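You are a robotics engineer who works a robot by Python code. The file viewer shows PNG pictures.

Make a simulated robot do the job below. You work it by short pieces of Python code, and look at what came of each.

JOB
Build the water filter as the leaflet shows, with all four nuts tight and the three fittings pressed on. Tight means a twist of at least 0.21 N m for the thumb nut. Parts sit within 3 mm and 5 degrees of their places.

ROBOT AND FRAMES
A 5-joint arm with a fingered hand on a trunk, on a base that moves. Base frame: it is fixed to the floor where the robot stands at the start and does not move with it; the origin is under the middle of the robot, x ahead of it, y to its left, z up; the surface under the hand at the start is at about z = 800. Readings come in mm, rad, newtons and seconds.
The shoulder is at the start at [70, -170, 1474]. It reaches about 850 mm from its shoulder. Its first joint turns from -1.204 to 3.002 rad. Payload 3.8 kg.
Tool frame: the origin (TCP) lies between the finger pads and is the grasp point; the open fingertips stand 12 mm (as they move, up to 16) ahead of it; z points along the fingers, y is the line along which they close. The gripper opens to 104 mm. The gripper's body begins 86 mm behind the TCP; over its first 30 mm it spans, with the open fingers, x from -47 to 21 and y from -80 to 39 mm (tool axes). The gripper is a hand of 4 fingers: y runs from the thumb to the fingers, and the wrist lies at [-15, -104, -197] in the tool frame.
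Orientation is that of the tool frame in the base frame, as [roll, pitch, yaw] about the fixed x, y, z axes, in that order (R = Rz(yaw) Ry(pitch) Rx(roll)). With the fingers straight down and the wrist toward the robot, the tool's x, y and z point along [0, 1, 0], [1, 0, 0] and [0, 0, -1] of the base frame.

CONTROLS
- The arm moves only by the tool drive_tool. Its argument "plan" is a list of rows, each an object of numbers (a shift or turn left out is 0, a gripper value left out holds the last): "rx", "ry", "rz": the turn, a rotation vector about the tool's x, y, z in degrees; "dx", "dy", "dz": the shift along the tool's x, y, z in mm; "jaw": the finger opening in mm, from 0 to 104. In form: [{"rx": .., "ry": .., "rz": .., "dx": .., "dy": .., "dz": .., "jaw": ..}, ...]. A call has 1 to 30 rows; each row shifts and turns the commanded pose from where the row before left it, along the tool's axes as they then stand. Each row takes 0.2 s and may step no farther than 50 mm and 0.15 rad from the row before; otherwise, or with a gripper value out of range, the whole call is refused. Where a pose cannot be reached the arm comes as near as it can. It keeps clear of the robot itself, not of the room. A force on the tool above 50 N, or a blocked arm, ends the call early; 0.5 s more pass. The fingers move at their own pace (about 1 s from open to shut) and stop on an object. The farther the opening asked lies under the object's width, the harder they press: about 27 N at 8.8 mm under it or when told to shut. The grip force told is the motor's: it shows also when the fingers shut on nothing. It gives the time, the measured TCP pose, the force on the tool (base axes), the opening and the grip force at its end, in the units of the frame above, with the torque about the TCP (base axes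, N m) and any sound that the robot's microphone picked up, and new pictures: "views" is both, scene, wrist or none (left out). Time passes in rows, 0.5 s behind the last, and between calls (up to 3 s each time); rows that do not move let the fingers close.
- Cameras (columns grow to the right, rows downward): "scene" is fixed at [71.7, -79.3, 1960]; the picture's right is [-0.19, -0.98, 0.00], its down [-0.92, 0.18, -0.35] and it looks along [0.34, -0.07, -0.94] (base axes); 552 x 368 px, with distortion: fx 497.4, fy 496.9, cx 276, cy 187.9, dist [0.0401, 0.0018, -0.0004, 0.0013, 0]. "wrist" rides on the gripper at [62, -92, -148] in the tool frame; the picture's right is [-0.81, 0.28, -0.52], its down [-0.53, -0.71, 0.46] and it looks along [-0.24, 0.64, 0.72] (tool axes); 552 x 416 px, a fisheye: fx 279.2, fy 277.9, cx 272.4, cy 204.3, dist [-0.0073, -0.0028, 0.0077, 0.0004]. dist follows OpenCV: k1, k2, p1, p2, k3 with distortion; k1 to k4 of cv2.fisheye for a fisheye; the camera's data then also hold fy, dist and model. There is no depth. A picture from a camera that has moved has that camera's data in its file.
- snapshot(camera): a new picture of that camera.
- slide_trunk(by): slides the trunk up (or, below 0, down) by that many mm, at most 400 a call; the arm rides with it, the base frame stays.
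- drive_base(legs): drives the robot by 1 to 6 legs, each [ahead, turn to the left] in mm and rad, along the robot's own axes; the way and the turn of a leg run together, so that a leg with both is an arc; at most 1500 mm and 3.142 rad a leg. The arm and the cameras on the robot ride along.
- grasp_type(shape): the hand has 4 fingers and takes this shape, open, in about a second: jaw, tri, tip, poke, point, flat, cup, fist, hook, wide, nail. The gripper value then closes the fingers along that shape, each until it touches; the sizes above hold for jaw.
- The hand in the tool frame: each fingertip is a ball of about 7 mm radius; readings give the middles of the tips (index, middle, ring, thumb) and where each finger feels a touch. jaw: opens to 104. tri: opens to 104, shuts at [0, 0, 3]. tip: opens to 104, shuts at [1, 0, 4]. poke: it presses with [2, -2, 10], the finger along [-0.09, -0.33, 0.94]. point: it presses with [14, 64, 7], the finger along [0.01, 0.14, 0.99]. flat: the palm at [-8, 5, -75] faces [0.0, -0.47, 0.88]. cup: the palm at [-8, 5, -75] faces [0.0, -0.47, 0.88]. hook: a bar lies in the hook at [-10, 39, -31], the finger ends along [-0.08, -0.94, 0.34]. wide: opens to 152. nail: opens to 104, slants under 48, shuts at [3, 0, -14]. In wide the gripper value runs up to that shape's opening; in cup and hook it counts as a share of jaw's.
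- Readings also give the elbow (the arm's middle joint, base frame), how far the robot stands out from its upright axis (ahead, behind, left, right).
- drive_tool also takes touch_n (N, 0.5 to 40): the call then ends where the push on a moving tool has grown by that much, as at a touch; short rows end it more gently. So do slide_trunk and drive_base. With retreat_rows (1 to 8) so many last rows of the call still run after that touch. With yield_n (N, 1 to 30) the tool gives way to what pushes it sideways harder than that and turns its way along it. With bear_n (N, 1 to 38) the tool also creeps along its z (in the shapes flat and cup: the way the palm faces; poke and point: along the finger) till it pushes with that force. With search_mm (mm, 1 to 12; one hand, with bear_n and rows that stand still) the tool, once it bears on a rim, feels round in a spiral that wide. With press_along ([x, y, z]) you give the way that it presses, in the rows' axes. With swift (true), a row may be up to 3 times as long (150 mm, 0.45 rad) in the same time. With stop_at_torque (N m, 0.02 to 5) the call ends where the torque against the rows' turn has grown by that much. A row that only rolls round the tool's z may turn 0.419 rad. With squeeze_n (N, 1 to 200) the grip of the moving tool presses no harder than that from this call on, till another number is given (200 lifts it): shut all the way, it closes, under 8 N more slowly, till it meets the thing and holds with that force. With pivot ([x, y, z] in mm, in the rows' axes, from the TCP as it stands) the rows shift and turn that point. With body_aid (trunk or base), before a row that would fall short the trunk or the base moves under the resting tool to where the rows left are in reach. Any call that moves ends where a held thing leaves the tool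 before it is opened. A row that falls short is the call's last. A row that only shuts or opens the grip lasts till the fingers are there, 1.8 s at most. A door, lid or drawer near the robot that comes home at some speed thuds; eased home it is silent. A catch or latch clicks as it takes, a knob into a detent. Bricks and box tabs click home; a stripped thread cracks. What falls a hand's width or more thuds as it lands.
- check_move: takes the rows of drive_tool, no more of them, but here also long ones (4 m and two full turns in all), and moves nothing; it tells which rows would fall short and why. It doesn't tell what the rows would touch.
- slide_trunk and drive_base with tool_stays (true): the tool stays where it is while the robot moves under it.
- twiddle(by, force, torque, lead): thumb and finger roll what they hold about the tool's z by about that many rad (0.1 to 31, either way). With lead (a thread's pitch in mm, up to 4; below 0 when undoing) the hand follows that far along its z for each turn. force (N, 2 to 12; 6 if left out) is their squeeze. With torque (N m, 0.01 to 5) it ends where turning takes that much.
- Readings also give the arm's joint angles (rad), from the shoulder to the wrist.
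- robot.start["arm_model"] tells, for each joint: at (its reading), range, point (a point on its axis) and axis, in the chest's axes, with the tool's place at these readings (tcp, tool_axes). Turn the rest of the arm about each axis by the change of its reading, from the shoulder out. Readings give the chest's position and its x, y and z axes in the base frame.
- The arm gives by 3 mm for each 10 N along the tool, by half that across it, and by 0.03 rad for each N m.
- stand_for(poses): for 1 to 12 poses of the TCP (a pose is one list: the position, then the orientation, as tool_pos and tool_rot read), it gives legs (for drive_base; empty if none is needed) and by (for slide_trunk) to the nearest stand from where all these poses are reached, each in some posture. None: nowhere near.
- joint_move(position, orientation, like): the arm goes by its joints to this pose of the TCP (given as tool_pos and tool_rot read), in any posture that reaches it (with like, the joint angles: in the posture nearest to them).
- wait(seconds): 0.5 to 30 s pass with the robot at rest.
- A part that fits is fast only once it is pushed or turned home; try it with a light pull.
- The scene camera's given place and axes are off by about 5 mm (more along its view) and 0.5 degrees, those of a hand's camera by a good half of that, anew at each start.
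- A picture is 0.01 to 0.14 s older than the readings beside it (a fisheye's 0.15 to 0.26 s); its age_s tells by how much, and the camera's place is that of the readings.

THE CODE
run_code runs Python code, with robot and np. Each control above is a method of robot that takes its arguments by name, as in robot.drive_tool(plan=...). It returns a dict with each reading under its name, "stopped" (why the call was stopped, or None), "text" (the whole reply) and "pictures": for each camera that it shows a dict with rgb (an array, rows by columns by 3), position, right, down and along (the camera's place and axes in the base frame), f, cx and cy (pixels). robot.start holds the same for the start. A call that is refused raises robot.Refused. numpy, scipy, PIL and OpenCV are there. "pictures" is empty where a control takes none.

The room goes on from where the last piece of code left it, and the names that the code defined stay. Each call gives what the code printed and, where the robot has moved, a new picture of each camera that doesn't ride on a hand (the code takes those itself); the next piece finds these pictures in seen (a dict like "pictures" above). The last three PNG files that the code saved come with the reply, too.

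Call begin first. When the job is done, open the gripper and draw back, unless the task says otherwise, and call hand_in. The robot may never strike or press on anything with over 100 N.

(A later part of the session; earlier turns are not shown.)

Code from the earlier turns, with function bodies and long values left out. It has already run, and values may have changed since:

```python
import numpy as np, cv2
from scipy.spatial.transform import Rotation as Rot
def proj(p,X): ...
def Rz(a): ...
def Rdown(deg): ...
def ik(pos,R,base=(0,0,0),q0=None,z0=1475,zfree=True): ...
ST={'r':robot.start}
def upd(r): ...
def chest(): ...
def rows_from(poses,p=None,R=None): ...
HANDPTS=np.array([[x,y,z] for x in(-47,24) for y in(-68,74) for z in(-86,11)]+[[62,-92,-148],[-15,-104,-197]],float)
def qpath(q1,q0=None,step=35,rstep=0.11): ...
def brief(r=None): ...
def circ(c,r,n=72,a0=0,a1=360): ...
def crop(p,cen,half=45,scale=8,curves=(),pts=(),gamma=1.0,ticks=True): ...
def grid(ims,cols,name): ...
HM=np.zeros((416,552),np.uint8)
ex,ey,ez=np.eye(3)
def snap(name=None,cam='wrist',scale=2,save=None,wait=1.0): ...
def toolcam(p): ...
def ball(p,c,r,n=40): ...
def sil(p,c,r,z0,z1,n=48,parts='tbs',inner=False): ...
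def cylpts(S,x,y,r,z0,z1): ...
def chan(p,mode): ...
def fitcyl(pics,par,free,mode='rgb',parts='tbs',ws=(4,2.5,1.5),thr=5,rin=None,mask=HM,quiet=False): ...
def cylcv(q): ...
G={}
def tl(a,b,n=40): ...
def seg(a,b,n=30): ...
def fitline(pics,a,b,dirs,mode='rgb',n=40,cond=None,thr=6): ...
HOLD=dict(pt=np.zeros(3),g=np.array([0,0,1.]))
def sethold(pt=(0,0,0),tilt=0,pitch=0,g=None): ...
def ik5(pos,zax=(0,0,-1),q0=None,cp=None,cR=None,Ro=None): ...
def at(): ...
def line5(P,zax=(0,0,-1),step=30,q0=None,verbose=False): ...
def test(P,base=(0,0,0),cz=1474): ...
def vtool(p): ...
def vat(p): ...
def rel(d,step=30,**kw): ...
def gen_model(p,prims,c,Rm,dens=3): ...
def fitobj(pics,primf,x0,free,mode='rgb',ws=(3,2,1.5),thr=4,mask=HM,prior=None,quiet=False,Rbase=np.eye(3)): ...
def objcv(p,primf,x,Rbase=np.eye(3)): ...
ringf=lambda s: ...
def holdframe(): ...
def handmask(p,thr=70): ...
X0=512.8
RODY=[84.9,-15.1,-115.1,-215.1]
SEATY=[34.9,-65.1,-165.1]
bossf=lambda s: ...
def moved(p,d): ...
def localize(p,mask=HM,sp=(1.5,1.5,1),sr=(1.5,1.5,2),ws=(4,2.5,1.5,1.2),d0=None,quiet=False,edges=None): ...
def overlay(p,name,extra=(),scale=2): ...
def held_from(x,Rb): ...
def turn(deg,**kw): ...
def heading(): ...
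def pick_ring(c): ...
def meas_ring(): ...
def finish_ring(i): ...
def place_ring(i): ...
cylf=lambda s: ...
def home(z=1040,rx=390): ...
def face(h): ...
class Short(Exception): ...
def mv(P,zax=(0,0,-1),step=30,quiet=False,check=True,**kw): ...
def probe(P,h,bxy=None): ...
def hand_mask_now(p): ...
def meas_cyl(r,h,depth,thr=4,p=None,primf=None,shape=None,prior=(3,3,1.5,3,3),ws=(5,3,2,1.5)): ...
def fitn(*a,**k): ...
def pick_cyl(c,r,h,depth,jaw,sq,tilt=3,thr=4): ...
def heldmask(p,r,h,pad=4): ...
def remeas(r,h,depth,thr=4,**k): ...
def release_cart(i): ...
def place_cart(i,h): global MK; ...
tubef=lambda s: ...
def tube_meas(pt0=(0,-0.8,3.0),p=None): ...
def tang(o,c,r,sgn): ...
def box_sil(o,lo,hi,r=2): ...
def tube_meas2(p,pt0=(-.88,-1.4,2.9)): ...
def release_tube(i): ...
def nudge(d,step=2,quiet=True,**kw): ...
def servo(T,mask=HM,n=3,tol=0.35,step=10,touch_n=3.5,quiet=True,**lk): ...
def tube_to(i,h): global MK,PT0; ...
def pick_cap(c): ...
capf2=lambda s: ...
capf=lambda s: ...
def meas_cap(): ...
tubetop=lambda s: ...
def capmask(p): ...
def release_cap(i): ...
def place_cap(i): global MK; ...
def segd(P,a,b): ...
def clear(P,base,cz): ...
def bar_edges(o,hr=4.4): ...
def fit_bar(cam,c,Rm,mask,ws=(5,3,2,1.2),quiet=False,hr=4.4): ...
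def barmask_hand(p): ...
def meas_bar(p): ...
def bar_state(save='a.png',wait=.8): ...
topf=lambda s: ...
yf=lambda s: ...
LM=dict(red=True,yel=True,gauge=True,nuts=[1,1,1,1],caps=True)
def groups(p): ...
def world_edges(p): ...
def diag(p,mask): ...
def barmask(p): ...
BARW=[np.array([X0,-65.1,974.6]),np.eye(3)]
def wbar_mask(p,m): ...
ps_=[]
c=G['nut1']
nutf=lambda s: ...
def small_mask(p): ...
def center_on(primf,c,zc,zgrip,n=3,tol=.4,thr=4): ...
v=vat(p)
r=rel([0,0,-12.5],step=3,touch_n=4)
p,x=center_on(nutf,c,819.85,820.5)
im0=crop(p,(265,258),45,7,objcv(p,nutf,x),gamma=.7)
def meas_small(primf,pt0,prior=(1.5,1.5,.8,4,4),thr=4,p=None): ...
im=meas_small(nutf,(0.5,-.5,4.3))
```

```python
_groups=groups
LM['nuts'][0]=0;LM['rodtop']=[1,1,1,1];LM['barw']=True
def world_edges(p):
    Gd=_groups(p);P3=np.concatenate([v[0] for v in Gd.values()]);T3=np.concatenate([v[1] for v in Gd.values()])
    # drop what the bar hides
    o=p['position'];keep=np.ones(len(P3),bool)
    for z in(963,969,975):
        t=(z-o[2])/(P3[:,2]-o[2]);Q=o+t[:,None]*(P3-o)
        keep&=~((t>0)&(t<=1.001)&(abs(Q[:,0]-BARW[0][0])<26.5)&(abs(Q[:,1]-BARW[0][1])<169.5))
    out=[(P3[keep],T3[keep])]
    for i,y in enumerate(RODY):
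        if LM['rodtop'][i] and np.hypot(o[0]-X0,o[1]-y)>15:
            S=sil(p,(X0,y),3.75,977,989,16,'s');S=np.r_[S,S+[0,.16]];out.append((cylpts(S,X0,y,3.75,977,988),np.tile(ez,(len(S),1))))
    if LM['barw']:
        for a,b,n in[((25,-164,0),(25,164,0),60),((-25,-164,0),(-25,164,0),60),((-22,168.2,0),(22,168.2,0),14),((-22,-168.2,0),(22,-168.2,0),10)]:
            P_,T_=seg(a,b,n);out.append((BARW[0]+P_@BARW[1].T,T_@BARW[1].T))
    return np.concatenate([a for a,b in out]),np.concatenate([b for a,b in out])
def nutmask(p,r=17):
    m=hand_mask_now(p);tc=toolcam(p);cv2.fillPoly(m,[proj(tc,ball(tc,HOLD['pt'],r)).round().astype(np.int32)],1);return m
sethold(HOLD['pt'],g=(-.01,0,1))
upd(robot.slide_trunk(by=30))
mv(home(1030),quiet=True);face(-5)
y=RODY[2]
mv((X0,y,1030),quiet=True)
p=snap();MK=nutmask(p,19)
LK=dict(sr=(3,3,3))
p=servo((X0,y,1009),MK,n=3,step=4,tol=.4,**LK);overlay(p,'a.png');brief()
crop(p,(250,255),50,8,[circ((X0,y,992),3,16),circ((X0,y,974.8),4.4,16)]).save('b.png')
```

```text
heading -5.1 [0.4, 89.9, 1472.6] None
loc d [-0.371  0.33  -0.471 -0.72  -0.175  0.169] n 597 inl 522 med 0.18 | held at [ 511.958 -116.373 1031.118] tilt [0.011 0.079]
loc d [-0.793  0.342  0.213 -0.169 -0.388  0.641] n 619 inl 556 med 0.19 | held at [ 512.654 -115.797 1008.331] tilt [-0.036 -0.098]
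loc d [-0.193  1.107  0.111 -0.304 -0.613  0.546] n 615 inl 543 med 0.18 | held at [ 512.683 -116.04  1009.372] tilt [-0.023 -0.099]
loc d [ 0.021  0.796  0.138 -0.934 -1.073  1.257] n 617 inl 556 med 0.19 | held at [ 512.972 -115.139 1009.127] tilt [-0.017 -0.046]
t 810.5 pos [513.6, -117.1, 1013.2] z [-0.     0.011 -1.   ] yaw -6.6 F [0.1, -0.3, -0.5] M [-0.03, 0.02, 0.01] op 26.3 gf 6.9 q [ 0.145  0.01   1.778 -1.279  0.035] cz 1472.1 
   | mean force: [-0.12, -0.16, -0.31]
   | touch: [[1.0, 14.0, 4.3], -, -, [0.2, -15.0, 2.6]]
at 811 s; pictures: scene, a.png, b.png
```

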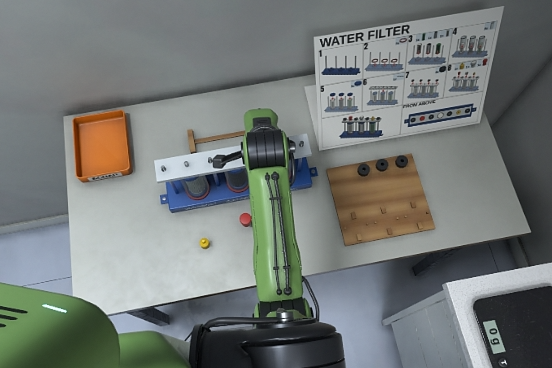

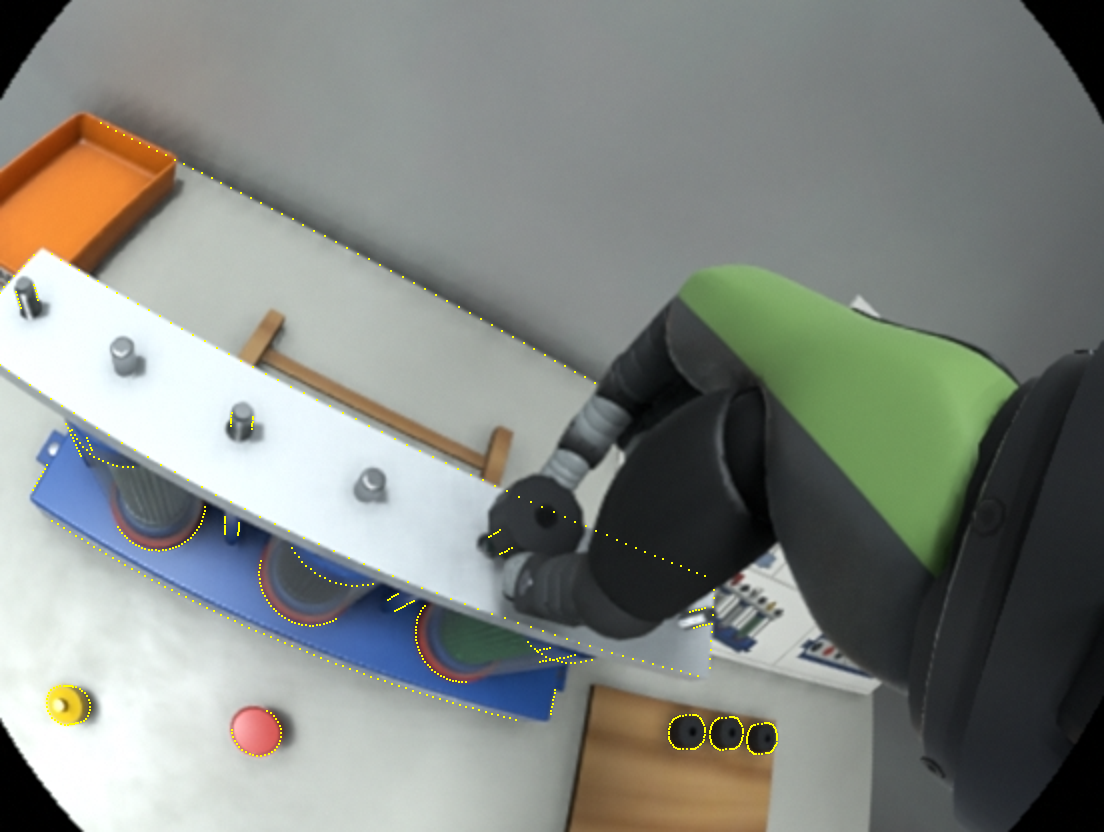

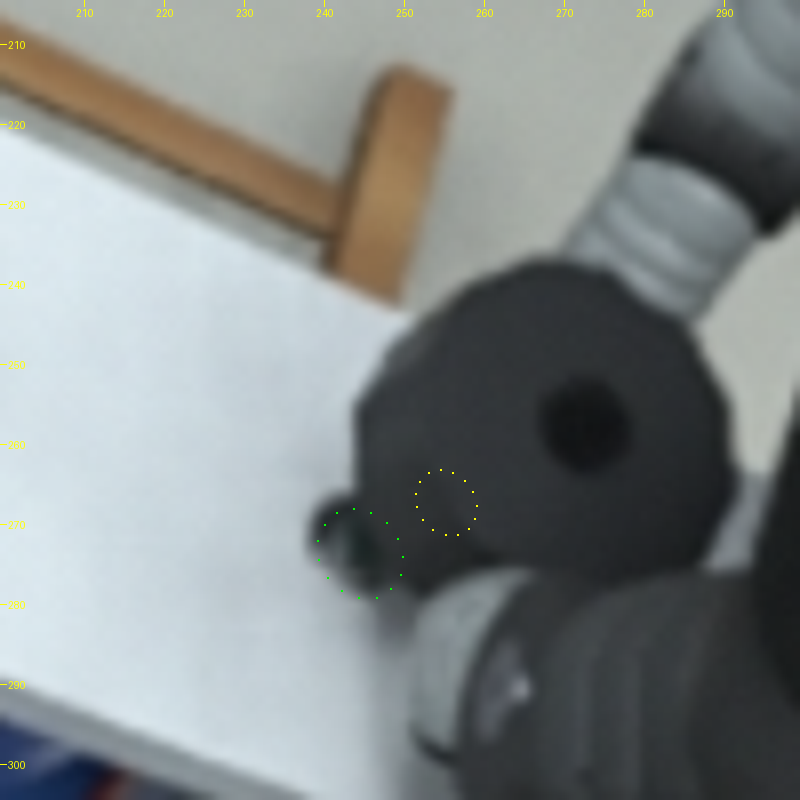

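```python
def nut_now(p,x0=None,prior=(2,2,2,3,3)):
    t,R=vtool(p);c=t+R@HOLD['pt'] if x0 is None else np.array(x0,float)
    x,n,med=fitn([p],nutf,np.r_[c,0,0,0],range(5),ws=(4,3,2,1.5,1),mask=small_mask(p),prior=list(prior))
    return x,crop(p,(265,258),45,7,objcv(p,nutf,x),gamma=.6)
r=nudge([0,0,-14],step=.8,touch_n=3,quiet=False)
p=localize(snap(),MK,**LK);brief();x,im=nut_now(p);im.save('a.png')
```

```text
t 814.4 pos [513.0, -116.4, 999.8] z [-0.     0.011 -1.   ] yaw -6.6 F [0.1, -0.6, -0.6] M [-0.03, 0.0, 0.03] op 25.3 gf 7.1 q [ 0.136  0.01   1.74  -1.232  0.033] cz 1472.1 
   | touch: [[0.7, 13.1, 3.5], -, -, [0.5, -13.5, 3.3]]
loc d [ 0.281  1.118 -0.769 -0.926 -2.387 -0.596] n 618 inl 545 med 0.17 | held at [ 512.642 -114.921  994.987] tilt [-0.019 -0.021]
t 815.4 pos [512.9, -116.5, 999.6] z [-0.     0.011 -1.   ] yaw -6.6 F [0.2, -0.2, -0.3] M [-0.03, 0.01, 0.04] op 25.3 gf 7.2 q [ 0.134  0.01   1.74  -1.23   0.033] cz 1472.1 
   | mean force: [0.0, 0.03, 0.01]
   | touch: [[1.2, 14.0, 4.7], -, -, [1.1, -13.9, 3.7]]
[ 512.001 -114.72   995.699   -0.995   -0.385    0.   ] n 51 med 0.2
at 815 s; pictures: scene, a.png
```

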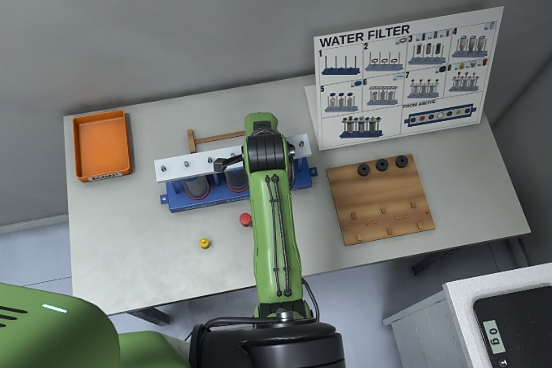

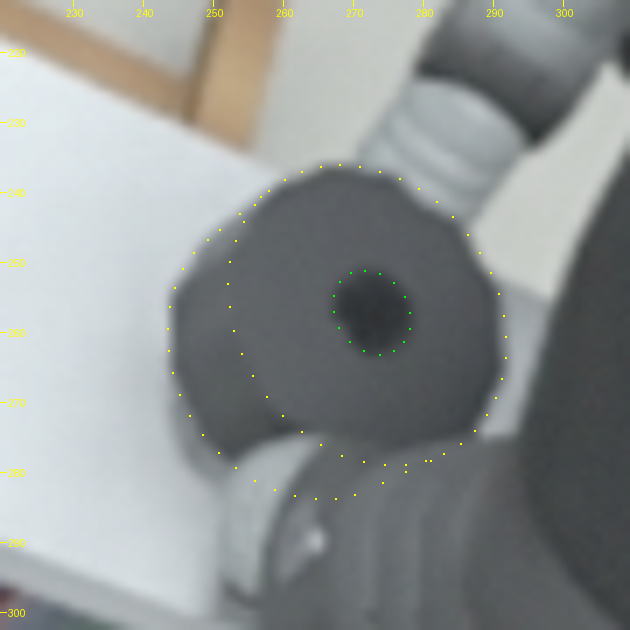

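```python
r=nudge([0,0,-10],step=.7,touch_n=3,quiet=False)
p=localize(snap(),MK,**LK);brief();x,im=nut_now(p);im.save('a.png')
```

```text
t 818.1 pos [513.5, -116.4, 993.9] z [-0.     0.011 -1.   ] yaw -6.6 F [-0.1, 0.9, 1.6] M [-0.03, 0.01, -0.01] op 25.3 gf 6.8 q [ 0.133  0.01   1.724 -1.213  0.033] cz 1472.1 STOP: stopped in row 11: the force on the tool changed by as much as was asked; the commanded pose now lies on the row's line, as far along as the tool got
   | touch: [[0.7, 13.4, 3.2], -, -, [0.4, -14.3, 3.1]]
   | stopped in row 11: the force on the tool changed by as much as was asked; the commanded pose now lies on the row's line, as far along as the tool got
loc d [ 0.231  1.127 -0.368 -0.329 -0.853 -1.102] n 623 inl 542 med 0.18 | held at [ 512.865 -114.785  989.66 ] tilt [ 0.01  -0.041]
t 819.1 pos [513.6, -116.4, 993.7] z [-0.     0.011 -1.   ] yaw -6.6 F [-0.9, 1.3, 1.0] M [0.01, -0.01, -0.01] op 26.4 gf 7.3 q [ 0.133  0.01   1.724 -1.211  0.033] cz 1472.1 
   | mean force: [-0.32, 0.12, 0.95]
   | touch: [[0.8, 14.5, 4.3], -, -, [1.2, -14.6, 1.7]]
[ 512.334 -114.492  990.552   -1.06    -0.78     0.   ] n 51 med 0.14
at 819 s; pictures: scene, a.png
```

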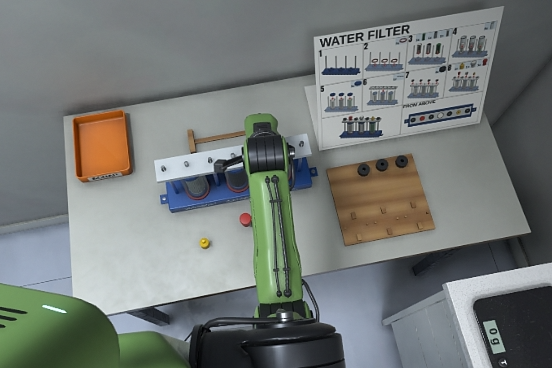

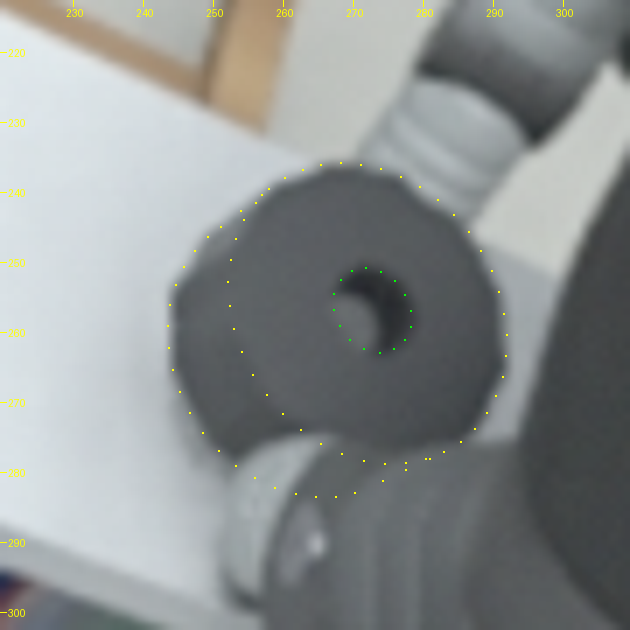

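```python
r=upd(robot.twiddle(by=6.3,force=6,torque=0.1,lead=1.25));print(r['text'])
p=localize(snap(),MK,**LK);brief();x,im=nut_now(p);im.save('a.png')
```

```text
time: 839.6
tool_pos: [512.7, -116.4, 993.3]
tool_rot: [-3.14, -0.011, 1.455]
wrist_force: [0.3, -0.5, -0.1]
moment: [0.03, -0.03, 0.0]
opening: 32.4
grasp_force: 0.0
shape: tip
fingertips: [[5.6, 21.7, 4.2], [-8.9, -2.5, -51.0], [-24.6, -6.1, -58.8], [-7.2, -21.7, 2.9]]
joint angles: [0.131, 0.01, 0.0, 1.721, 0.0, -1.208, 0.035]
elbow: [128.8, -93.4, 1140.0]
trunk travel left (down, up): [-925.0, 15.0]
robot x, y, heading: [0.3, 88.8, -0.084]
stands out: [577.0, 272.0, 309.0, 309.0]
chest position: [0.4, 89.0, 1472.1]
chest axes: [[0.996, -0.089, -0.0001], [0.089, 0.996, 0.0002], [0.0001, -0.0002, 1.0]]
fingers rolled: 6.301
strokes: 10
loc d [ 0.244  0.225 -0.206 -0.003 -0.898 -0.778] n 623 inl 541 med 0.19 | held at [ 512.624 -115.058  988.391] tilt [-0.007 -0.03 ]
t 840.6 pos [513.0, -116.3, 993.5] z [-0.     0.011 -1.   ] yaw -6.6 F [0.4, 0.5, -0.9] M [-0.01, -0.04, -0.02] op 35.3 gf 0.0 q [ 0.131  0.01   1.721 -1.208  0.033] cz 1472.1 
   | mean force: [-0.28, 0.12, -0.01]
[ 512.189 -114.608  988.944    0.19    -0.03     0.   ] n 60 med 0.2
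at 841 s; pictures: scene, a.png
```

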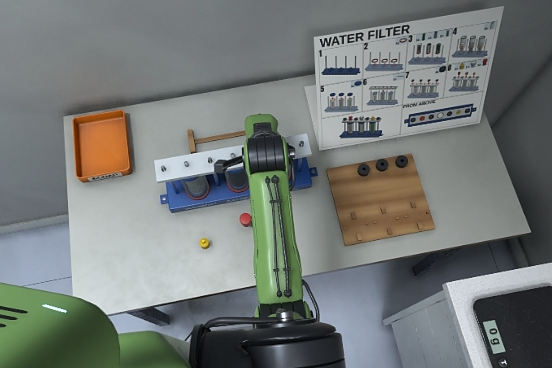

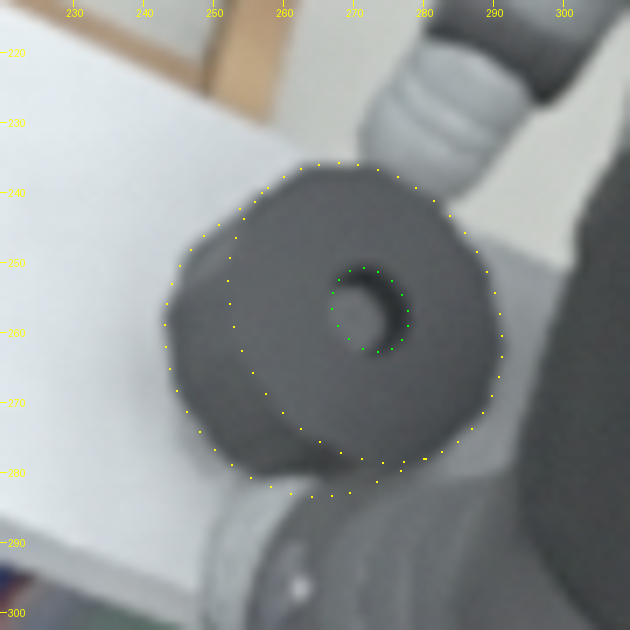

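```python
def tw(**k):
    r=upd(robot.twiddle(**k));brief();return r
r=tw(by=16,force=6,torque=0.1,lead=1.25)
p=localize(snap(),MK,**LK);x,im=nut_now(p);im.save('a.png')
```

```text
t 869.4 pos [511.9, -117.3, 992.0] z [ 0.002  0.011 -1.   ] yaw -6.6 F [0.1, -0.2, -0.4] M [0.02, -0.04, -0.05] op 24.2 gf 7.4 q [ 0.129  0.01   1.721 -1.204  0.035] cz 1472.1 STOP: the wrist has no room to roll
   | mean force: [0.29, -0.56, 0.23]
   | touch: [[0.3, 14.2, 4.3], -, -, [0.3, -12.9, 2.8]]
   | fingers rolled: 7.313
   | strokes: 10
   | stopped: the wrist has no room to roll
loc d [-0.676  0.323 -1.112 -1.464 -0.79  -0.092] n 618 inl 554 med 0.18 | held at [ 512.056 -115.258  987.307] tilt [ 0.05 -0.06]
[ 511.649 -114.387  987.963   -0.618    0.654    0.   ] n 52 med 0.18
at 870 s; pictures: scene, a.png
```

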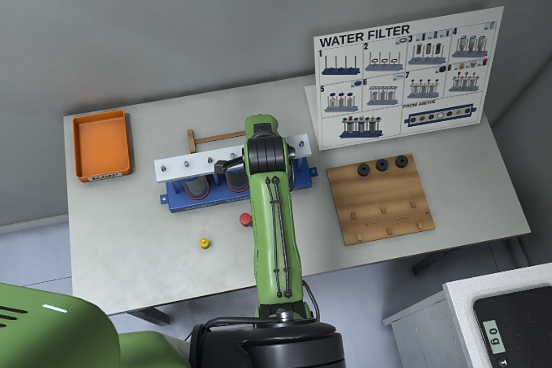

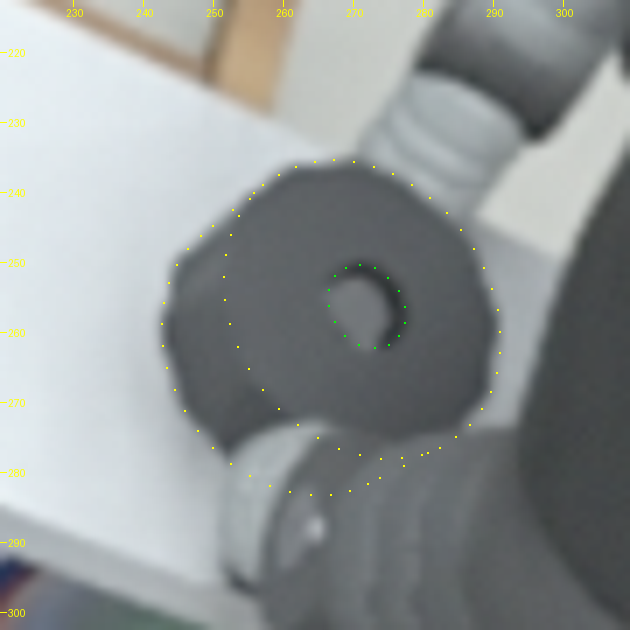

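```python
upd(robot.drive_tool(plan=[dict(jaw=42)]))
def yaw_curve(rel_,z=991,yaws=range(-90,61,15)):
    out=[];q0=np.array([-0.5,0.8,2.,-1.2,1.4]);z0=1450
    for yw in yaws:
        q,cz,e,a=ik(np.array([rel_[0],rel_[1],z]),Rdown(yw),q0=q0,z0=z0)
        if e<.5 and a<.3:q0=q;z0=cz;out.append('%d:%d'%(yw,cz))
        else:out.append('%d:--'%yw)
    return ' '.join(out)
for dist in(490,520,552,596):
    for ang in(40,50,60,70):
        r_=(dist*np.cos(np.radians(ang)),-dist*np.sin(np.radians(ang)));print(dist,ang,np.round(r_),yaw_curve(r_))
```

```text
490 40 [ 375. -315.] -90:-- -75:-- -60:-- -45:1369 -30:1478 -15:-- 0:-- 15:-- 30:1379 45:1378 60:1371
490 50 [ 315. -375.] -90:-- -75:1397 -60:1430 -45:1467 -30:-- -15:1429 0:1446 15:1450 30:1448 45:1441 60:1433
490 60 [ 245. -424.] -90:1485 -75:1478 -60:1463 -45:-- -30:-- -15:-- 0:-- 15:-- 30:-- 45:1483 60:--
490 70 [ 168. -460.] -90:-- -75:1469 -60:-- -45:-- -30:-- -15:-- 0:-- 15:-- 30:-- 45:-- 60:--
520 40 [ 398. -334.] -90:-- -75:-- -60:-- -45:1403 -30:-- -15:-- 0:-- 15:-- 30:1372 45:1367 60:1357
520 50 [ 334. -398.] -90:-- -75:1427 -60:1461 -45:-- -30:-- -15:1427 0:1441 15:1445 30:1441 45:1432 60:1422
520 60 [ 260. -450.] -90:-- -75:-- -60:-- -45:-- -30:-- -15:-- 0:-- 15:-- 30:1488 45:1475 60:--
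520 70 [ 178. -489.] -90:-- -75:-- -60:-- -45:-- -30:-- -15:-- 0:-- 15:-- 30:-- 45:-- 60:--
552 40 [ 423. -355.] -90:-- -75:-- -60:1323 -45:1436 -30:-- -15:-- 0:-- 15:-- 30:-- 45:1351 60:1337
552 50 [ 355. -423.] -90:1422 -75:1454 -60:1488 -45:-- -30:-- -15:1424 0:1434 15:1436 30:1430 45:1419 60:1406
552 60 [ 276. -478.] -90:-- -75:-- -60:-- -45:1470 -30:-- -15:-- 0:-- 15:-- 30:1478 45:1462 60:1448
552 70 [ 189. -519.] -90:-- -75:-- -60:-- -45:-- -30:-- -15:-- 0:-- 15:-- 30:-- 45:-- 60:--
596 40 [ 457. -383.] -90:-- -75:-- -60:1359 -45:1476 -30:-- -15:-- 0:-- 15:-- 30:-- 45:-- 60:1297
596 50 [ 383. -457.] -90:1447 -75:1483 -60:-- -45:-- -30:-- -15:1418 0:1421 15:1419 30:1409 45:1394 60:1377
596 60 [ 298. -516.] -90:-- -75:-- -60:-- -45:1461 -30:1484 -15:-- 0:1486 15:1474 30:1457 45:1438 60:1421
596 70 [ 204. -560.] -90:-- -75:-- -60:-- -45:-- -30:-- -15:-- 0:-- 15:-- 30:1485 45:1462 60:--
at 872 s; pictures: scene
```

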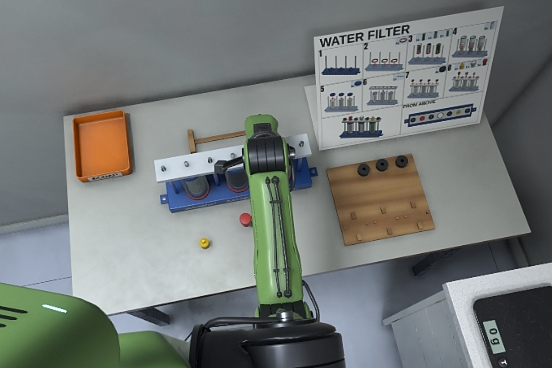

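```python
def leave_top():
    upd(robot.drive_tool(plan=[dict(jaw=42)]))
    sethold((0.5,0,3.7))
    rel([0,0,20],step=7,touch_n=4,quiet=True);rel([0,0,28],step=15,quiet=True)
def pick_nut(k,cz):
    c=G['nut%d'%(k+1)]
    sethold((0.5,0,3.7))
    mv(home(1035),quiet=True);face(0);mv((400,-280,1000),quiet=True)
    upd(robot.slide_trunk(by=float(cz-chest()[0][2])))
    mv((c[0]-30,c[1]+10,900),quiet=True);mv((c[0],c[1],875),quiet=True);mv((c[0],c[1],843),step=12,touch_n=4,quiet=True)
    p=snap('last');x,n,med=fitn([p],nutf,[c[0],c[1],819.85,0,0,0],[0,1],ws=(4,3,2,1.5),mask=small_mask(p))
    assert n>35 and med<.4 and np.hypot(*(x[:2]-c[:2]))<4
    v=vat(p);rel([x[0]-v[0],x[1]-v[1],833-v[2]],step=5,quiet=True)
    r=rel([0,0,-12.5],step=3,touch_n=4,quiet=True);assert not r['stopped']
    p,x=center_on(nutf,c,819.85,820.5,n=2,tol=.5)
    upd(robot.drive_tool(plan=[dict(jaw=0)],squeeze_n=7));upd(robot.wait(seconds=.7));brief()
    assert 20<ST['r']['opening']<30
    rel([0,0,16],step=4,quiet=True);mv((c[0]-30,c[1]+10,900),step=15,quiet=True)
    LM['nuts'][k]=0
    mv((400,-280,900),quiet=True);upd(robot.slide_trunk(by=float(1473-chest()[0][2])))
    mv((400,-200,900),quiet=True)
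    im=meas_small(nutf,(0.7,-.3,4.2));g=HOLD['g'];sethold(HOLD['pt'],g=(g[0]*.4+.005,g[1]*.4,1))
    return im
def put_nut(i,h):
    global MK
    y=RODY[i]
    mv(home(1035),quiet=True);face(h)
    mv((X0,y,1030),quiet=True)
    p=snap();MK=nutmask(p,19)
    p=servo((X0,y,1009),MK,n=4,step=4,tol=.45,**LK)
    r=nudge([0,0,-22],step=.8,touch_n=3,quiet=False)
    p=localize(snap(),MK,**LK);x,im=nut_now(p)
    return x,im
def run_down(i):
    r=tw(by=19,force=6,torque=0.1,lead=1.25);LM['rodtop'][i]=0
    p=localize(snap(),MK,**LK);x,im=nut_now(p);return x,im
LM['rodtop'][2]=0
leave_top()
im0=pick_nut(1,1420)
x,im1=put_nut(1,6)
ims=[im0,im1]
if x[2]<992: x,im2=run_down(1);ims.append(im2)
grid(ims,3,'a.png')
```

```text
heading 0.0 [-1.2, 87.9, 1473.1] None
[ 486.63  -373.075  819.85     0.       0.       0.   ] n 68 med 0.22
[ 486.556 -372.26   820.278    0.       0.       0.   ] n 77 med 0.16
err [0.559 1.182 1.91 ]
[ 487.68  -371.789  820.102    0.       0.       0.   ] n 76 med 0.2
err [ 0.215 -0.254  0.28 ]
t 894.0 pos [487.1, -370.5, 824.6] z [ 0.002  0.001 -1.   ] yaw -46.1 F [-0.1, 0.4, -0.6] M [-0.01, 0.01, -0.03] op 23.0 gf 7.3 q [ 0.159  0.469  1.079 -0.789  0.84 ] cz 1420.4 
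   | mean force: [0.04, 0.32, -0.32]
   | touch: [[1.8, 12.6, 4.4], -, -, [0.1, -15.8, 2.6]]
[ 0.512 -2.941  4.068 -0.728 -0.995  0.   ] n 48 med 0.16
{'pt': array([ 0.512, -2.941,  4.068]), 'g': array([-0.013,  0.017,  1.   ])}
heading 6.2 [1.6, 89.5, 1472.3] None
loc d [-1.039  0.824 -0.394 -0.966 -1.911  0.694] n 537 inl 466 med 0.17 | held at [ 510.065  -15.072 1030.309] tilt [ 0.246 -0.075]
loc d [-0.843  1.345 -0.183 -1.735 -1.356  1.349] n 525 inl 435 med 0.18 | held at [ 513.835  -15.405 1010.196] tilt [ 0.204 -0.121]
loc d [-1.276  1.445 -1.121 -1.974 -1.696 -0.048] n 534 inl 454 med 0.18 | held at [ 512.862  -15.342 1008.931] tilt [ 0.192 -0.103]
t 917.5 pos [515.5, -15.8, 994.2] z [-0.004  0.001 -1.   ] yaw 5.3 F [-0.5, 0.2, 0.8] M [0.0, -0.01, -0.01] op 23.6 gf 7.2 q [ 0.056  0.01   1.822 -1.237  0.017] cz 1471.8 STOP: stopped in row 26: the force on the tool changed by as much as was asked; the commanded pose now lies on the row's line, as far along as the tool got
   | touch: [[-0.2, 12.5, 4.2], -, -, [0.3, -16.0, 2.7]]
   | stopped in row 26: the force on the tool changed by as much as was asked; the commanded pose now lies on the row's line, as far along as the tool got
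loc d [-1.254  1.749 -0.396 -2.46  -1.362  0.847] n 538 inl 456 med 0.19 | held at [512.045 -15.021 990.191] tilt [ 0.24  -0.073]
[511.971 -14.752 990.535  -1.062  -0.1     0.   ] n 50 med 0.21
t 964.4 pos [516.3, -16.8, 991.5] z [-0.006  0.    -1.   ] yaw 5.3 F [0.2, -0.7, -0.5] M [-0.01, -0.02, -0.02] op 24.6 gf 8.2 q [ 0.054  0.012  1.813 -1.227  0.017] cz 1471.8 STOP: the wrist has no room to roll
   | mean force: [0.6, -0.94, 0.04]
   | touch: [[1.2, 12.2, 4.4], -, -, [0.8, -16.3, 2.5]]
   | fingers rolled: 13.875
   | strokes: 20
   | stopped: the wrist has no room to roll
loc d [-1.27   0.433 -0.054 -0.201 -1.406  1.346] n 542 inl 462 med 0.17 | held at [512.23  -16.053 987.047] tilt [ 0.176 -0.089]
[512.178 -14.724 987.191  -1.491  -0.299   0.   ] n 52 med 0.22
at 965 s; pictures: scene, a.png
```

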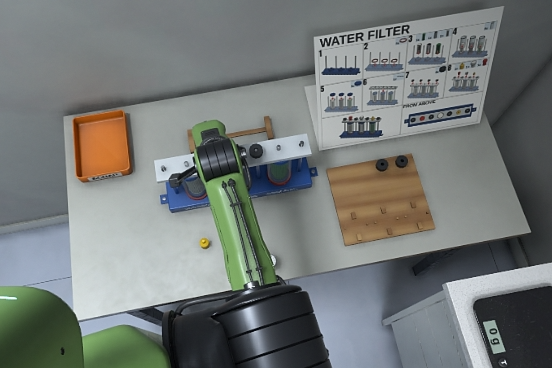

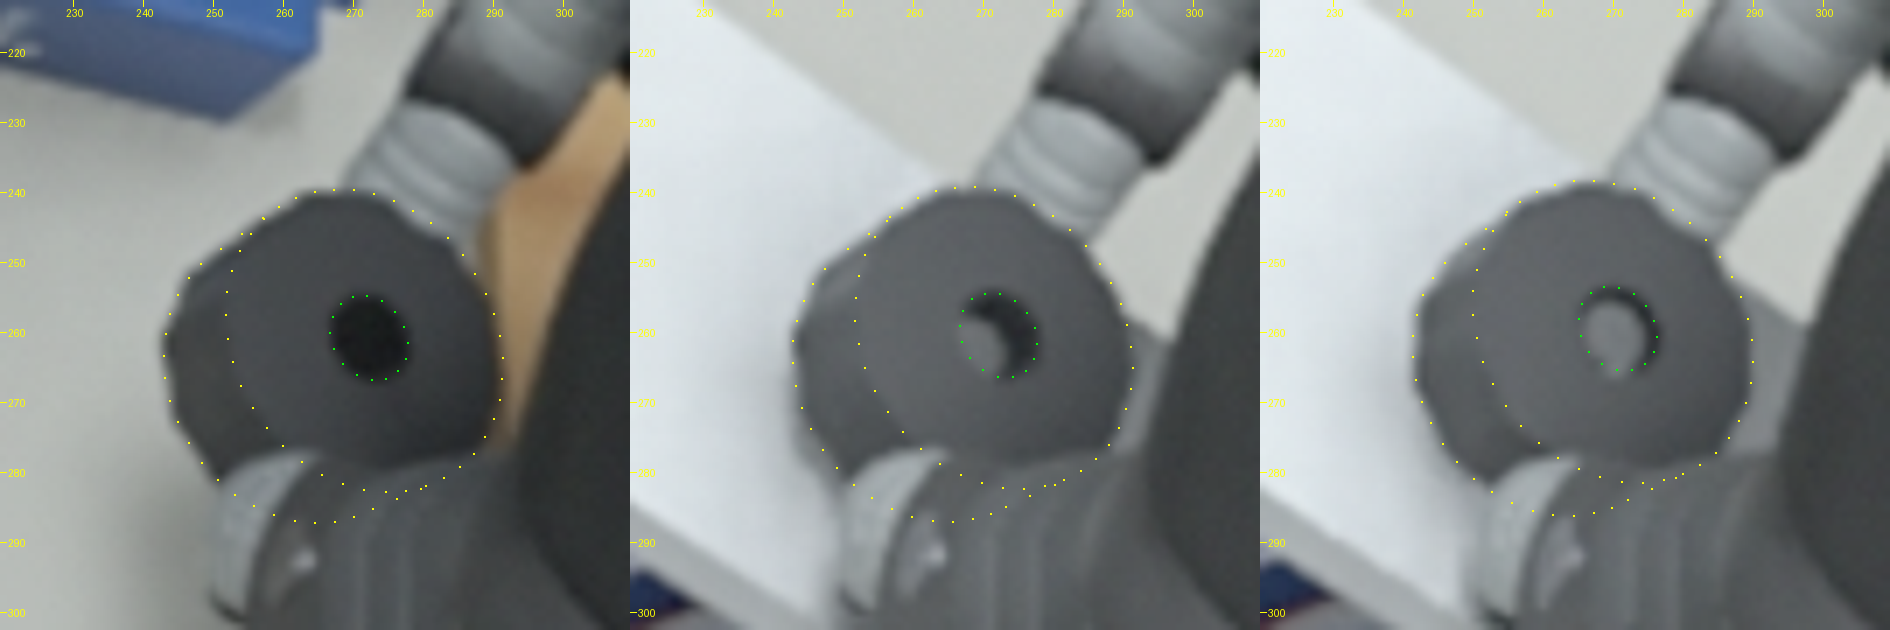

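```python
leave_top()
test((491.8,-420,820),(0,89,0),1395);test((491.4,-470,820),(0,89,0),1375)
im0=pick_nut(2,1395)
x,im1=put_nut(3,-15)
ims=[im0,im1]
if x[2]<992: x,im2=run_down(3);ims.append(im2)
grid(ims,3,'a.png')
```

```text
(491.8, -420, 820) (0, 89, 0) 1395 q [ 0.239  0.529  1.    -0.865  0.954] err 0.0 0.0 yaw -56.3
(491.4, -470, 820) (0, 89, 0) 1375 q [ 0.339  0.583  0.867 -0.903  1.042] err 0.0 0.0 yaw -66.2
heading -0.0 [0.8, 89.3, 1471.8] None
[ 491.208 -418.925  819.85     0.       0.       0.   ] n 62 med 0.18
[ 490.865 -418.286  821.117    0.       0.       0.   ] n 66 med 0.3
err [-0.721  0.501 -0.136]
[ 491.021 -420.437  821.124    0.       0.       0.   ] n 74 med 0.23
err [0.563 0.548 0.396]
[ 491.404 -418.691  821.135    0.       0.       0.   ] n 71 med 0.26
err [ 0.338 -0.437  0.323]
t 988.1 pos [489.5, -419.5, 824.4] z [ 0.008  0.001 -1.   ] yaw -56.3 F [0.9, -0.2, 0.0] M [0.04, 0.04, 0.0] op 23.3 gf 6.9 q [ 0.223  0.531  1.023 -0.867  0.967] cz 1396.1 
   | mean force: [-0.26, -0.01, -0.09]
   | touch: [[0.7, 14.5, 4.6], -, -, [1.8, -15.5, 3.6]]
[ 1.578 -0.885  3.711 -1.609  0.266  0.   ] n 52 med 0.18
{'pt': array([ 1.578, -0.885,  3.711]), 'g': array([-0.028, -0.005,  1.   ])}
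heading -15.1 [0.2, 88.9, 1471.3] None
loc d [ 0.051  0.285 -0.772  1.849  0.103  0.967] n 354 inl 280 med 0.17 | held at [ 512.643 -215.451 1030.887] tilt [-0.077  0.317]
loc d [-0.325 -0.386  0.016 -0.118 -1.971  0.885] n 314 inl 285 med 0.15 | held at [ 512.39  -214.742 1008.133] tilt [-0.072 -0.075]
loc d [ 0.122  0.538 -0.342  2.075 -1.483 -1.22 ] n 310 inl 274 med 0.14 | held at [ 513.455 -215.083 1009.067] tilt [-0.073 -0.063]
loc d [ 0.664 -0.279  0.185  0.215 -0.802 -2.173] n 315 inl 282 med 0.14 | held at [ 512.341 -215.042 1008.679] tilt [-0.085 -0.07 ]
loc d [ 0.704 -0.306  0.187 -0.147 -0.878 -2.052] n 312 inl 283 med 0.14 | held at [ 512.406 -215.014 1008.831] tilt [-0.075 -0.091]
t 1015.0 pos [513.7, -216.1, 995.2] z [ 0.002  0.002 -1.   ] yaw -16.5 F [-0.8, -0.3, 0.8] M [0.01, 0.0, -0.01] op 21.2 gf 7.2 q [ 0.265  0.014  1.55  -1.169  0.026] cz 1471.8 STOP: stopped in row 27: the force on the tool changed by as much as was asked; the commanded pose now lies on the row's line, as far along as the tool got
   | touch: [[3.1, 14.3, 4.5], -, -, [2.5, -15.5, 3.5]]
   | stopped in row 27: the force on the tool changed by as much as was asked; the commanded pose now lies on the row's line, as far along as the tool got
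loc d [-0.08   0.609  0.39  -0.576 -1.622  0.105] n 320 inl 290 med 0.15 | held at [ 512.866 -215.365  990.704] tilt [-0.035 -0.168]
[ 512.703 -214.913  990.368   -0.911    0.172    0.   ] n 48 med 0.16
t 1060.0 pos [513.4, -216.2, 990.9] z [ 0.     0.003 -1.   ] yaw -16.5 F [-1.4, -0.3, 0.6] M [-0.02, 0.02, -0.01] op 23.5 gf 9.2 q [ 0.265  0.012  1.539 -1.157  0.026] cz 1471.9 STOP: the wrist has no room to roll
   | mean force: [-0.67, -0.15, 0.05]
   | touch: [[0.7, 14.7, 4.2], -, -, [-0.9, -13.8, 2.9]]
   | fingers rolled: 14.347
   | strokes: 19
   | stopped: the wrist has no room to roll
loc d [ 0.27   0.759 -0.171  0.559 -2.211 -0.806] n 323 inl 290 med 0.16 | held at [ 513.162 -214.996  987.096] tilt [-0.073 -0.102]
[ 512.095 -214.574  987.876    1.344    2.693    0.   ] n 50 med 0.2
at 1061 s; pictures: scene, a.png
```

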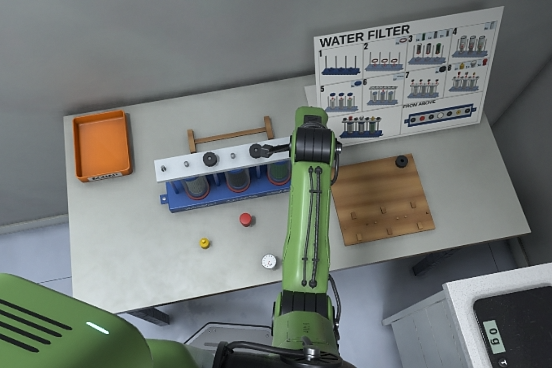

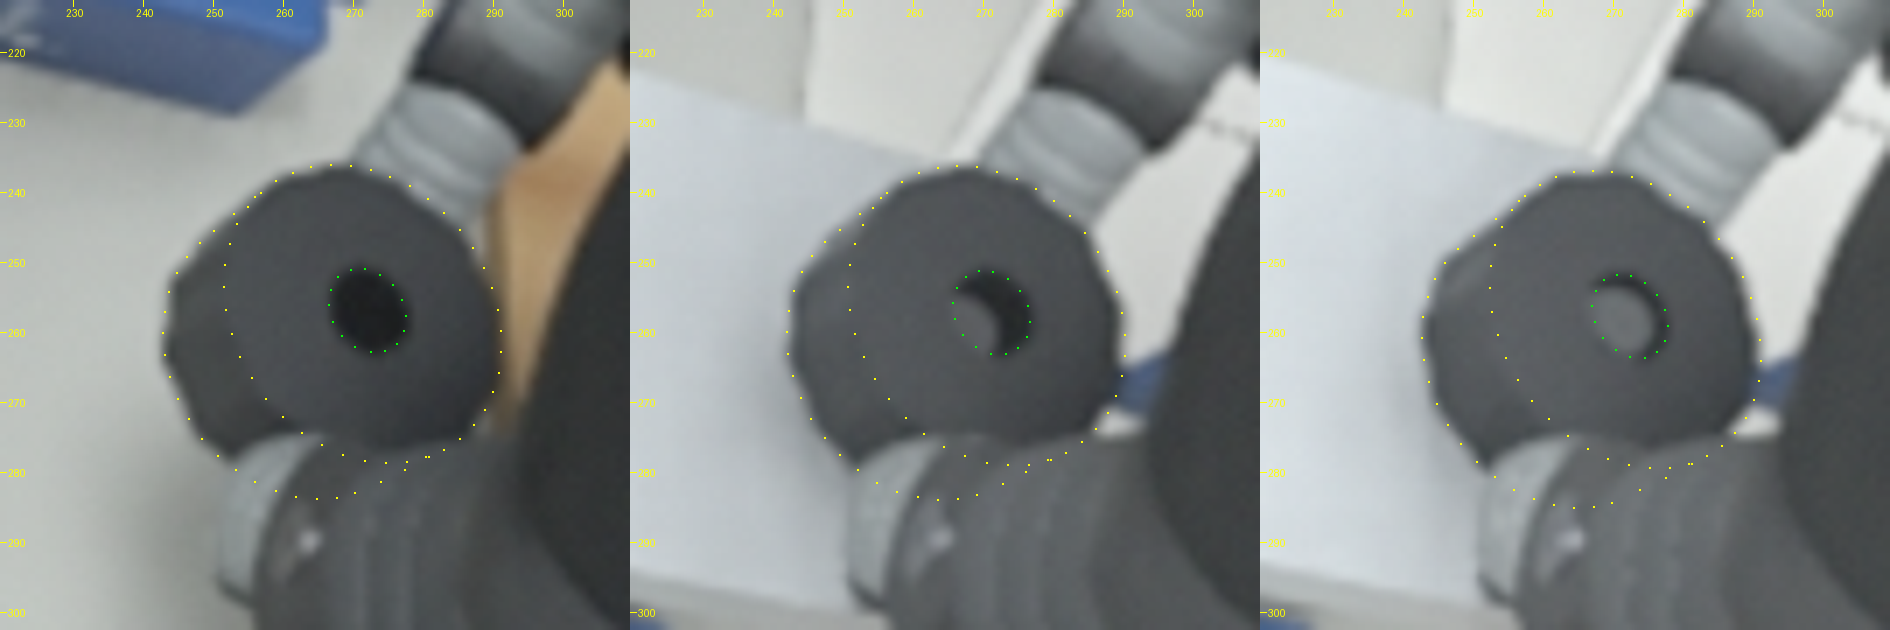

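```python
leave_top()
im0=pick_nut(3,1375)
x,im1=put_nut(0,17)
ims=[im0,im1]
if x[2]<992: x,im2=run_down(0);ims.append(im2)
grid(ims,3,'a.png')
```

```text
heading -0.2 [-0.5, 87.6, 1471.6] None
[ 490.72  -470.336  819.85     0.       0.       0.   ] n 67 med 0.21
[ 489.851 -469.84   821.628    0.       0.       0.   ] n 75 med 0.25
err [ 0.44  -0.536  0.772]
[ 490.631 -469.468  820.689    0.       0.       0.   ] n 72 med 0.21
err [0.51  0.857 0.061]
[ 490.553 -469.713  821.75     0.       0.       0.   ] n 72 med 0.25
err [-0.762 -0.215 -0.047]
t 1085.9 pos [490.6, -469.0, 824.3] z [-0.004 -0.    -1.   ] yaw -65.6 F [0.0, -0.7, -0.3] M [0.0, 0.01, 0.0] op 24.1 gf 7.1 q [ 0.335  0.579  0.88  -0.906  1.031] cz 1376.1 
   | mean force: [0.05, -0.12, -0.06]
   | touch: [[1.3, 13.6, 3.7], -, -, [0.5, -14.4, 3.2]]
[ 0.257 -0.61   3.95  -0.314 -0.056  0.   ] n 52 med 0.17
{'pt': array([ 0.257, -0.61 ,  3.95 ]), 'g': array([-0.005,  0.001,  1.   ])}
heading 17.1 [0.5, 87.4, 1469.0] None
loc d [ 0.184  0.269 -0.537 -1.157  0.008 -1.102] n 344 inl 285 med 0.16 | held at [ 511.567   84.755 1029.613] tilt [ 0.068 -0.043]
loc d [-1.37   1.531 -1.176 -0.773  0.775  1.77 ] n 330 inl 249 med 0.18 | held at [ 513.533   84.686 1008.058] tilt [ 0.034 -0.125]
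loc d [-1.071  2.321 -0.68  -2.213  0.044  0.809] n 335 inl 261 med 0.15 | held at [ 512.605   84.82  1009.019] tilt [ 0.02  -0.088]
t 1112.0 pos [513.8, 84.9, 993.7] z [ 0.002 -0.001 -1.   ] yaw 17.3 F [0.6, -0.3, 0.8] M [0.01, -0.04, -0.02] op 24.0 gf 7.0 q [ 0.023  0.     1.868 -1.243 -0.005] cz 1470.1 STOP: stopped in row 28: the force on the tool changed by as much as was asked; the commanded pose now lies on the row's line, as far along as the tool got
   | touch: [[1.0, 13.8, 3.4], -, -, [-1.1, -14.5, 3.3]]
   | stopped in row 28: the force on the tool changed by as much as was asked; the commanded pose now lies on the row's line, as far along as the tool got
loc d [-2.096  0.068 -0.331 -1.616 -1.009 -0.517] n 343 inl 273 med 0.19 | held at [512.475  85.124 989.279] tilt [ 0.107 -0.005]
[511.813  85.104 990.352  -0.528   0.098   0.   ] n 53 med 0.15
t 1157.7 pos [514.4, 84.7, 990.5] z [ 0.001 -0.002 -1.   ] yaw 17.3 F [0.9, -0.2, 0.2] M [0.02, -0.02, -0.01] op 22.8 gf 8.8 q [ 0.021 -0.002  1.855 -1.232 -0.005] cz 1470.2 STOP: the wrist has no room to roll
   | mean force: [1.22, 0.25, 0.08]
   | touch: [[-0.1, 13.5, 3.8], -, -, [1.0, -15.0, 2.6]]
   | fingers rolled: 14.451
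   | strokes: 19
   | stopped: the wrist has no room to roll
loc d [ 1.076  0.497 -0.272 -0.332 -0.375  1.504] n 335 inl 264 med 0.18 | held at [512.905  85.582 985.692] tilt [0.098 0.039]
[512.383  85.032 986.224  -1.997   0.561   0.   ] n 50 med 0.23
at 1159 s; pictures: scene, a.png
```

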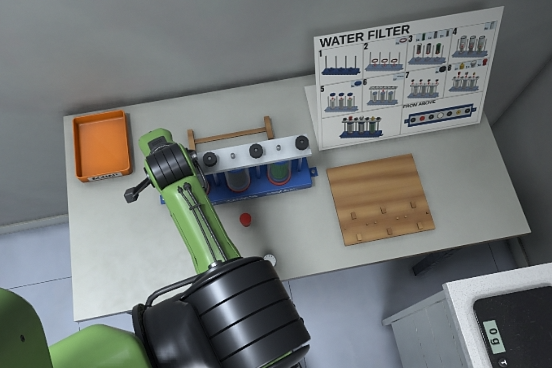

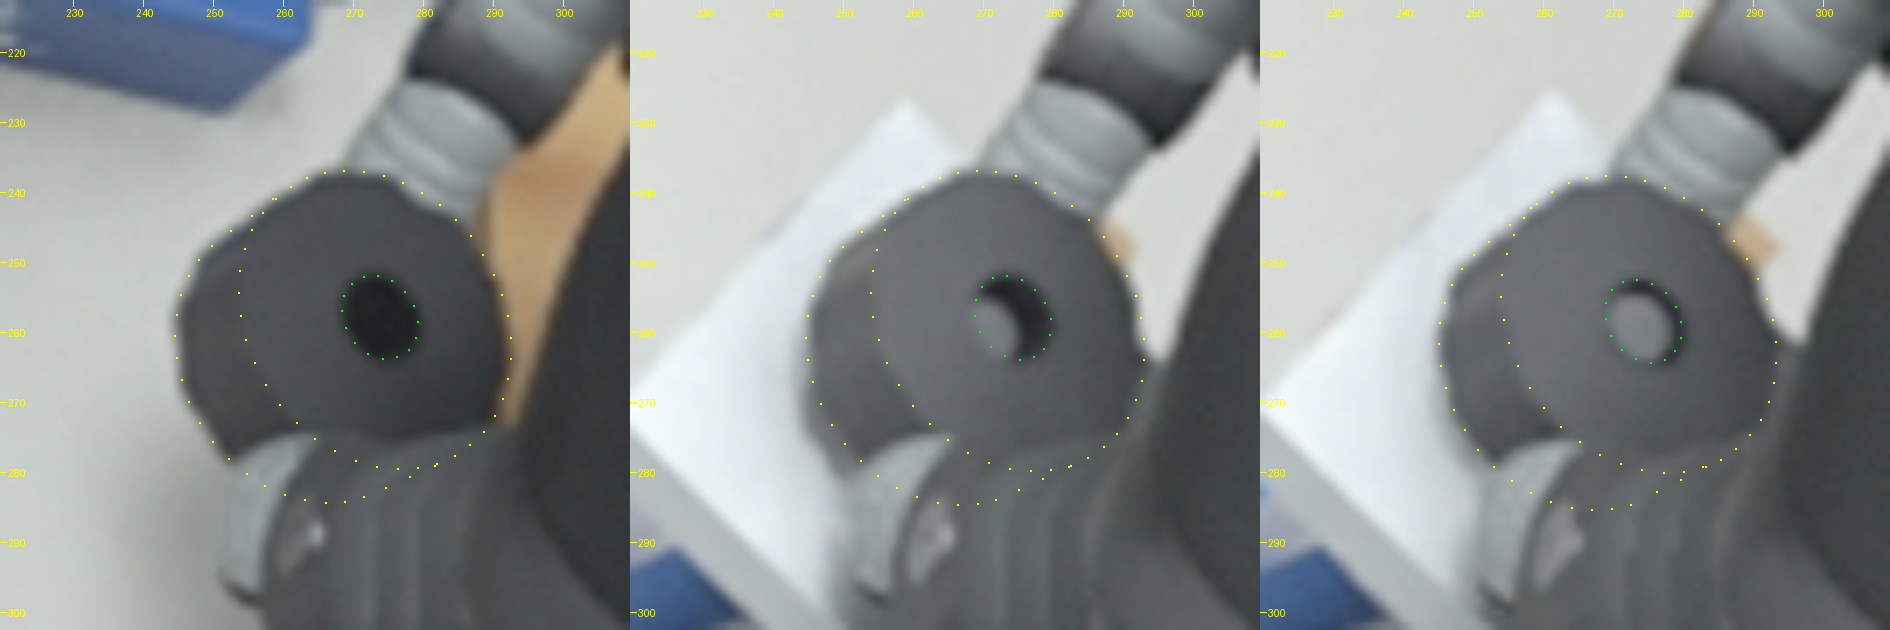

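```python
leave_top();mv(home(1060),quiet=True)
upd(robot.slide_trunk(by=float(1485-chest()[0][2])))
def az(i): 
    cp=chest()[0];return np.degrees(np.arctan2(RODY[i]-cp[1],X0-cp[0]))
face(az(1)+50)
def ik6(P,yaw_rel,q0,z0):
    cp,cR=chest();h=np.radians(heading());R=Rdown(yaw_rel+heading())
    return ik(np.array(P,float)-R@HOLD['pt'],R,(cp[0],cp[1],h),q0=q0,z0=z0)
qs=np.array([-0.93,1.7,1.9,-0.2,1.4])
for yw in(-15,0,15,30,45):print(yw,ik6((X0,RODY[1],987),yw,qs,1440))
qT,czT,e,a=ik6((X0,RODY[1],987),30,qs,1440)
ps=qpath(qT)
for p_,R_ in ps:
    H=p_+HANDPTS@R_.T;print(p_.round(),R_[:,2].round(2),H[:,2].min().round())
print(len(ps),robot.check_move(plan=rows_from(ps)[:30])['text'])
```

```text
heading 38.4 [0.9, 89.1, 1482.0] None
-15 (array([-0.932,  1.512,  2.112, -0.698,  1.723]), np.float64(1426.6231619149255), np.float64(4.940273663195452e-09), np.float64(4.7331446267160866e-09))
0 (array([-0.925,  1.477,  2.005, -0.434,  1.478]), np.float64(1440.6948971397253), np.float64(3.757539359689652e-09), np.float64(1.5890721043575037e-09))
15 (array([-0.948,  1.528,  1.911, -0.184,  1.316]), np.float64(1443.8986726449784), np.float64(1.9687354569975495e-09), np.float64(1.526665723195659e-09))
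30 (array([-0.98 ,  1.611,  1.827,  0.05 ,  1.181]), np.float64(1439.7109411972115), np.float64(2.623003582735126e-08), np.float64(3.3991032035292885e-08))
45 (array([-1.015,  1.71 ,  1.749,  0.266,  1.051]), np.float64(1431.0592907628), np.float64(1.00739789994794e-09), np.float64(5.227818761536697e-10))
[ 425.  179. 1063.] [ 0.04 -0.03 -1.  ] 1050.0
[ 442.  153. 1050.] [ 0.09 -0.05 -0.99] 1033.0
[ 458.  126. 1038.] [ 0.14 -0.07 -0.99] 1019.0
[ 475.   97. 1029.] [ 0.19 -0.09 -0.98] 1007.0
[ 492.   68. 1023.] [ 0.24 -0.09 -0.97] 997.0
[ 508.   38. 1020.] [ 0.28 -0.08 -0.96] 992.0
[ 521.   12. 1021.] [ 0.29 -0.04 -0.96] 993.0
[ 526.   -2. 1023.] [ 0.26 -0.01 -0.97] 997.0
[ 527.  -10. 1026.] [ 0.21  0.01 -0.98] 1003.0
[ 524.  -14. 1029.] [ 0.14  0.02 -0.99] 1010.0
[ 519.  -15. 1032.] [ 0.06  0.01 -1.  ] 1017.0
[ 514.  -16. 1034.] [ 0.  0. -1.] 1022.0
12 every row is in reach
fingertips at the last pose, as now bent (base frame): [[524.0, 10.0, 1032.0], [520.0, -23.0, 1083.0], [534.0, -32.0, 1091.0], [503.0, -43.0, 1032.0]]
at 1166 s; pictures: scene
```

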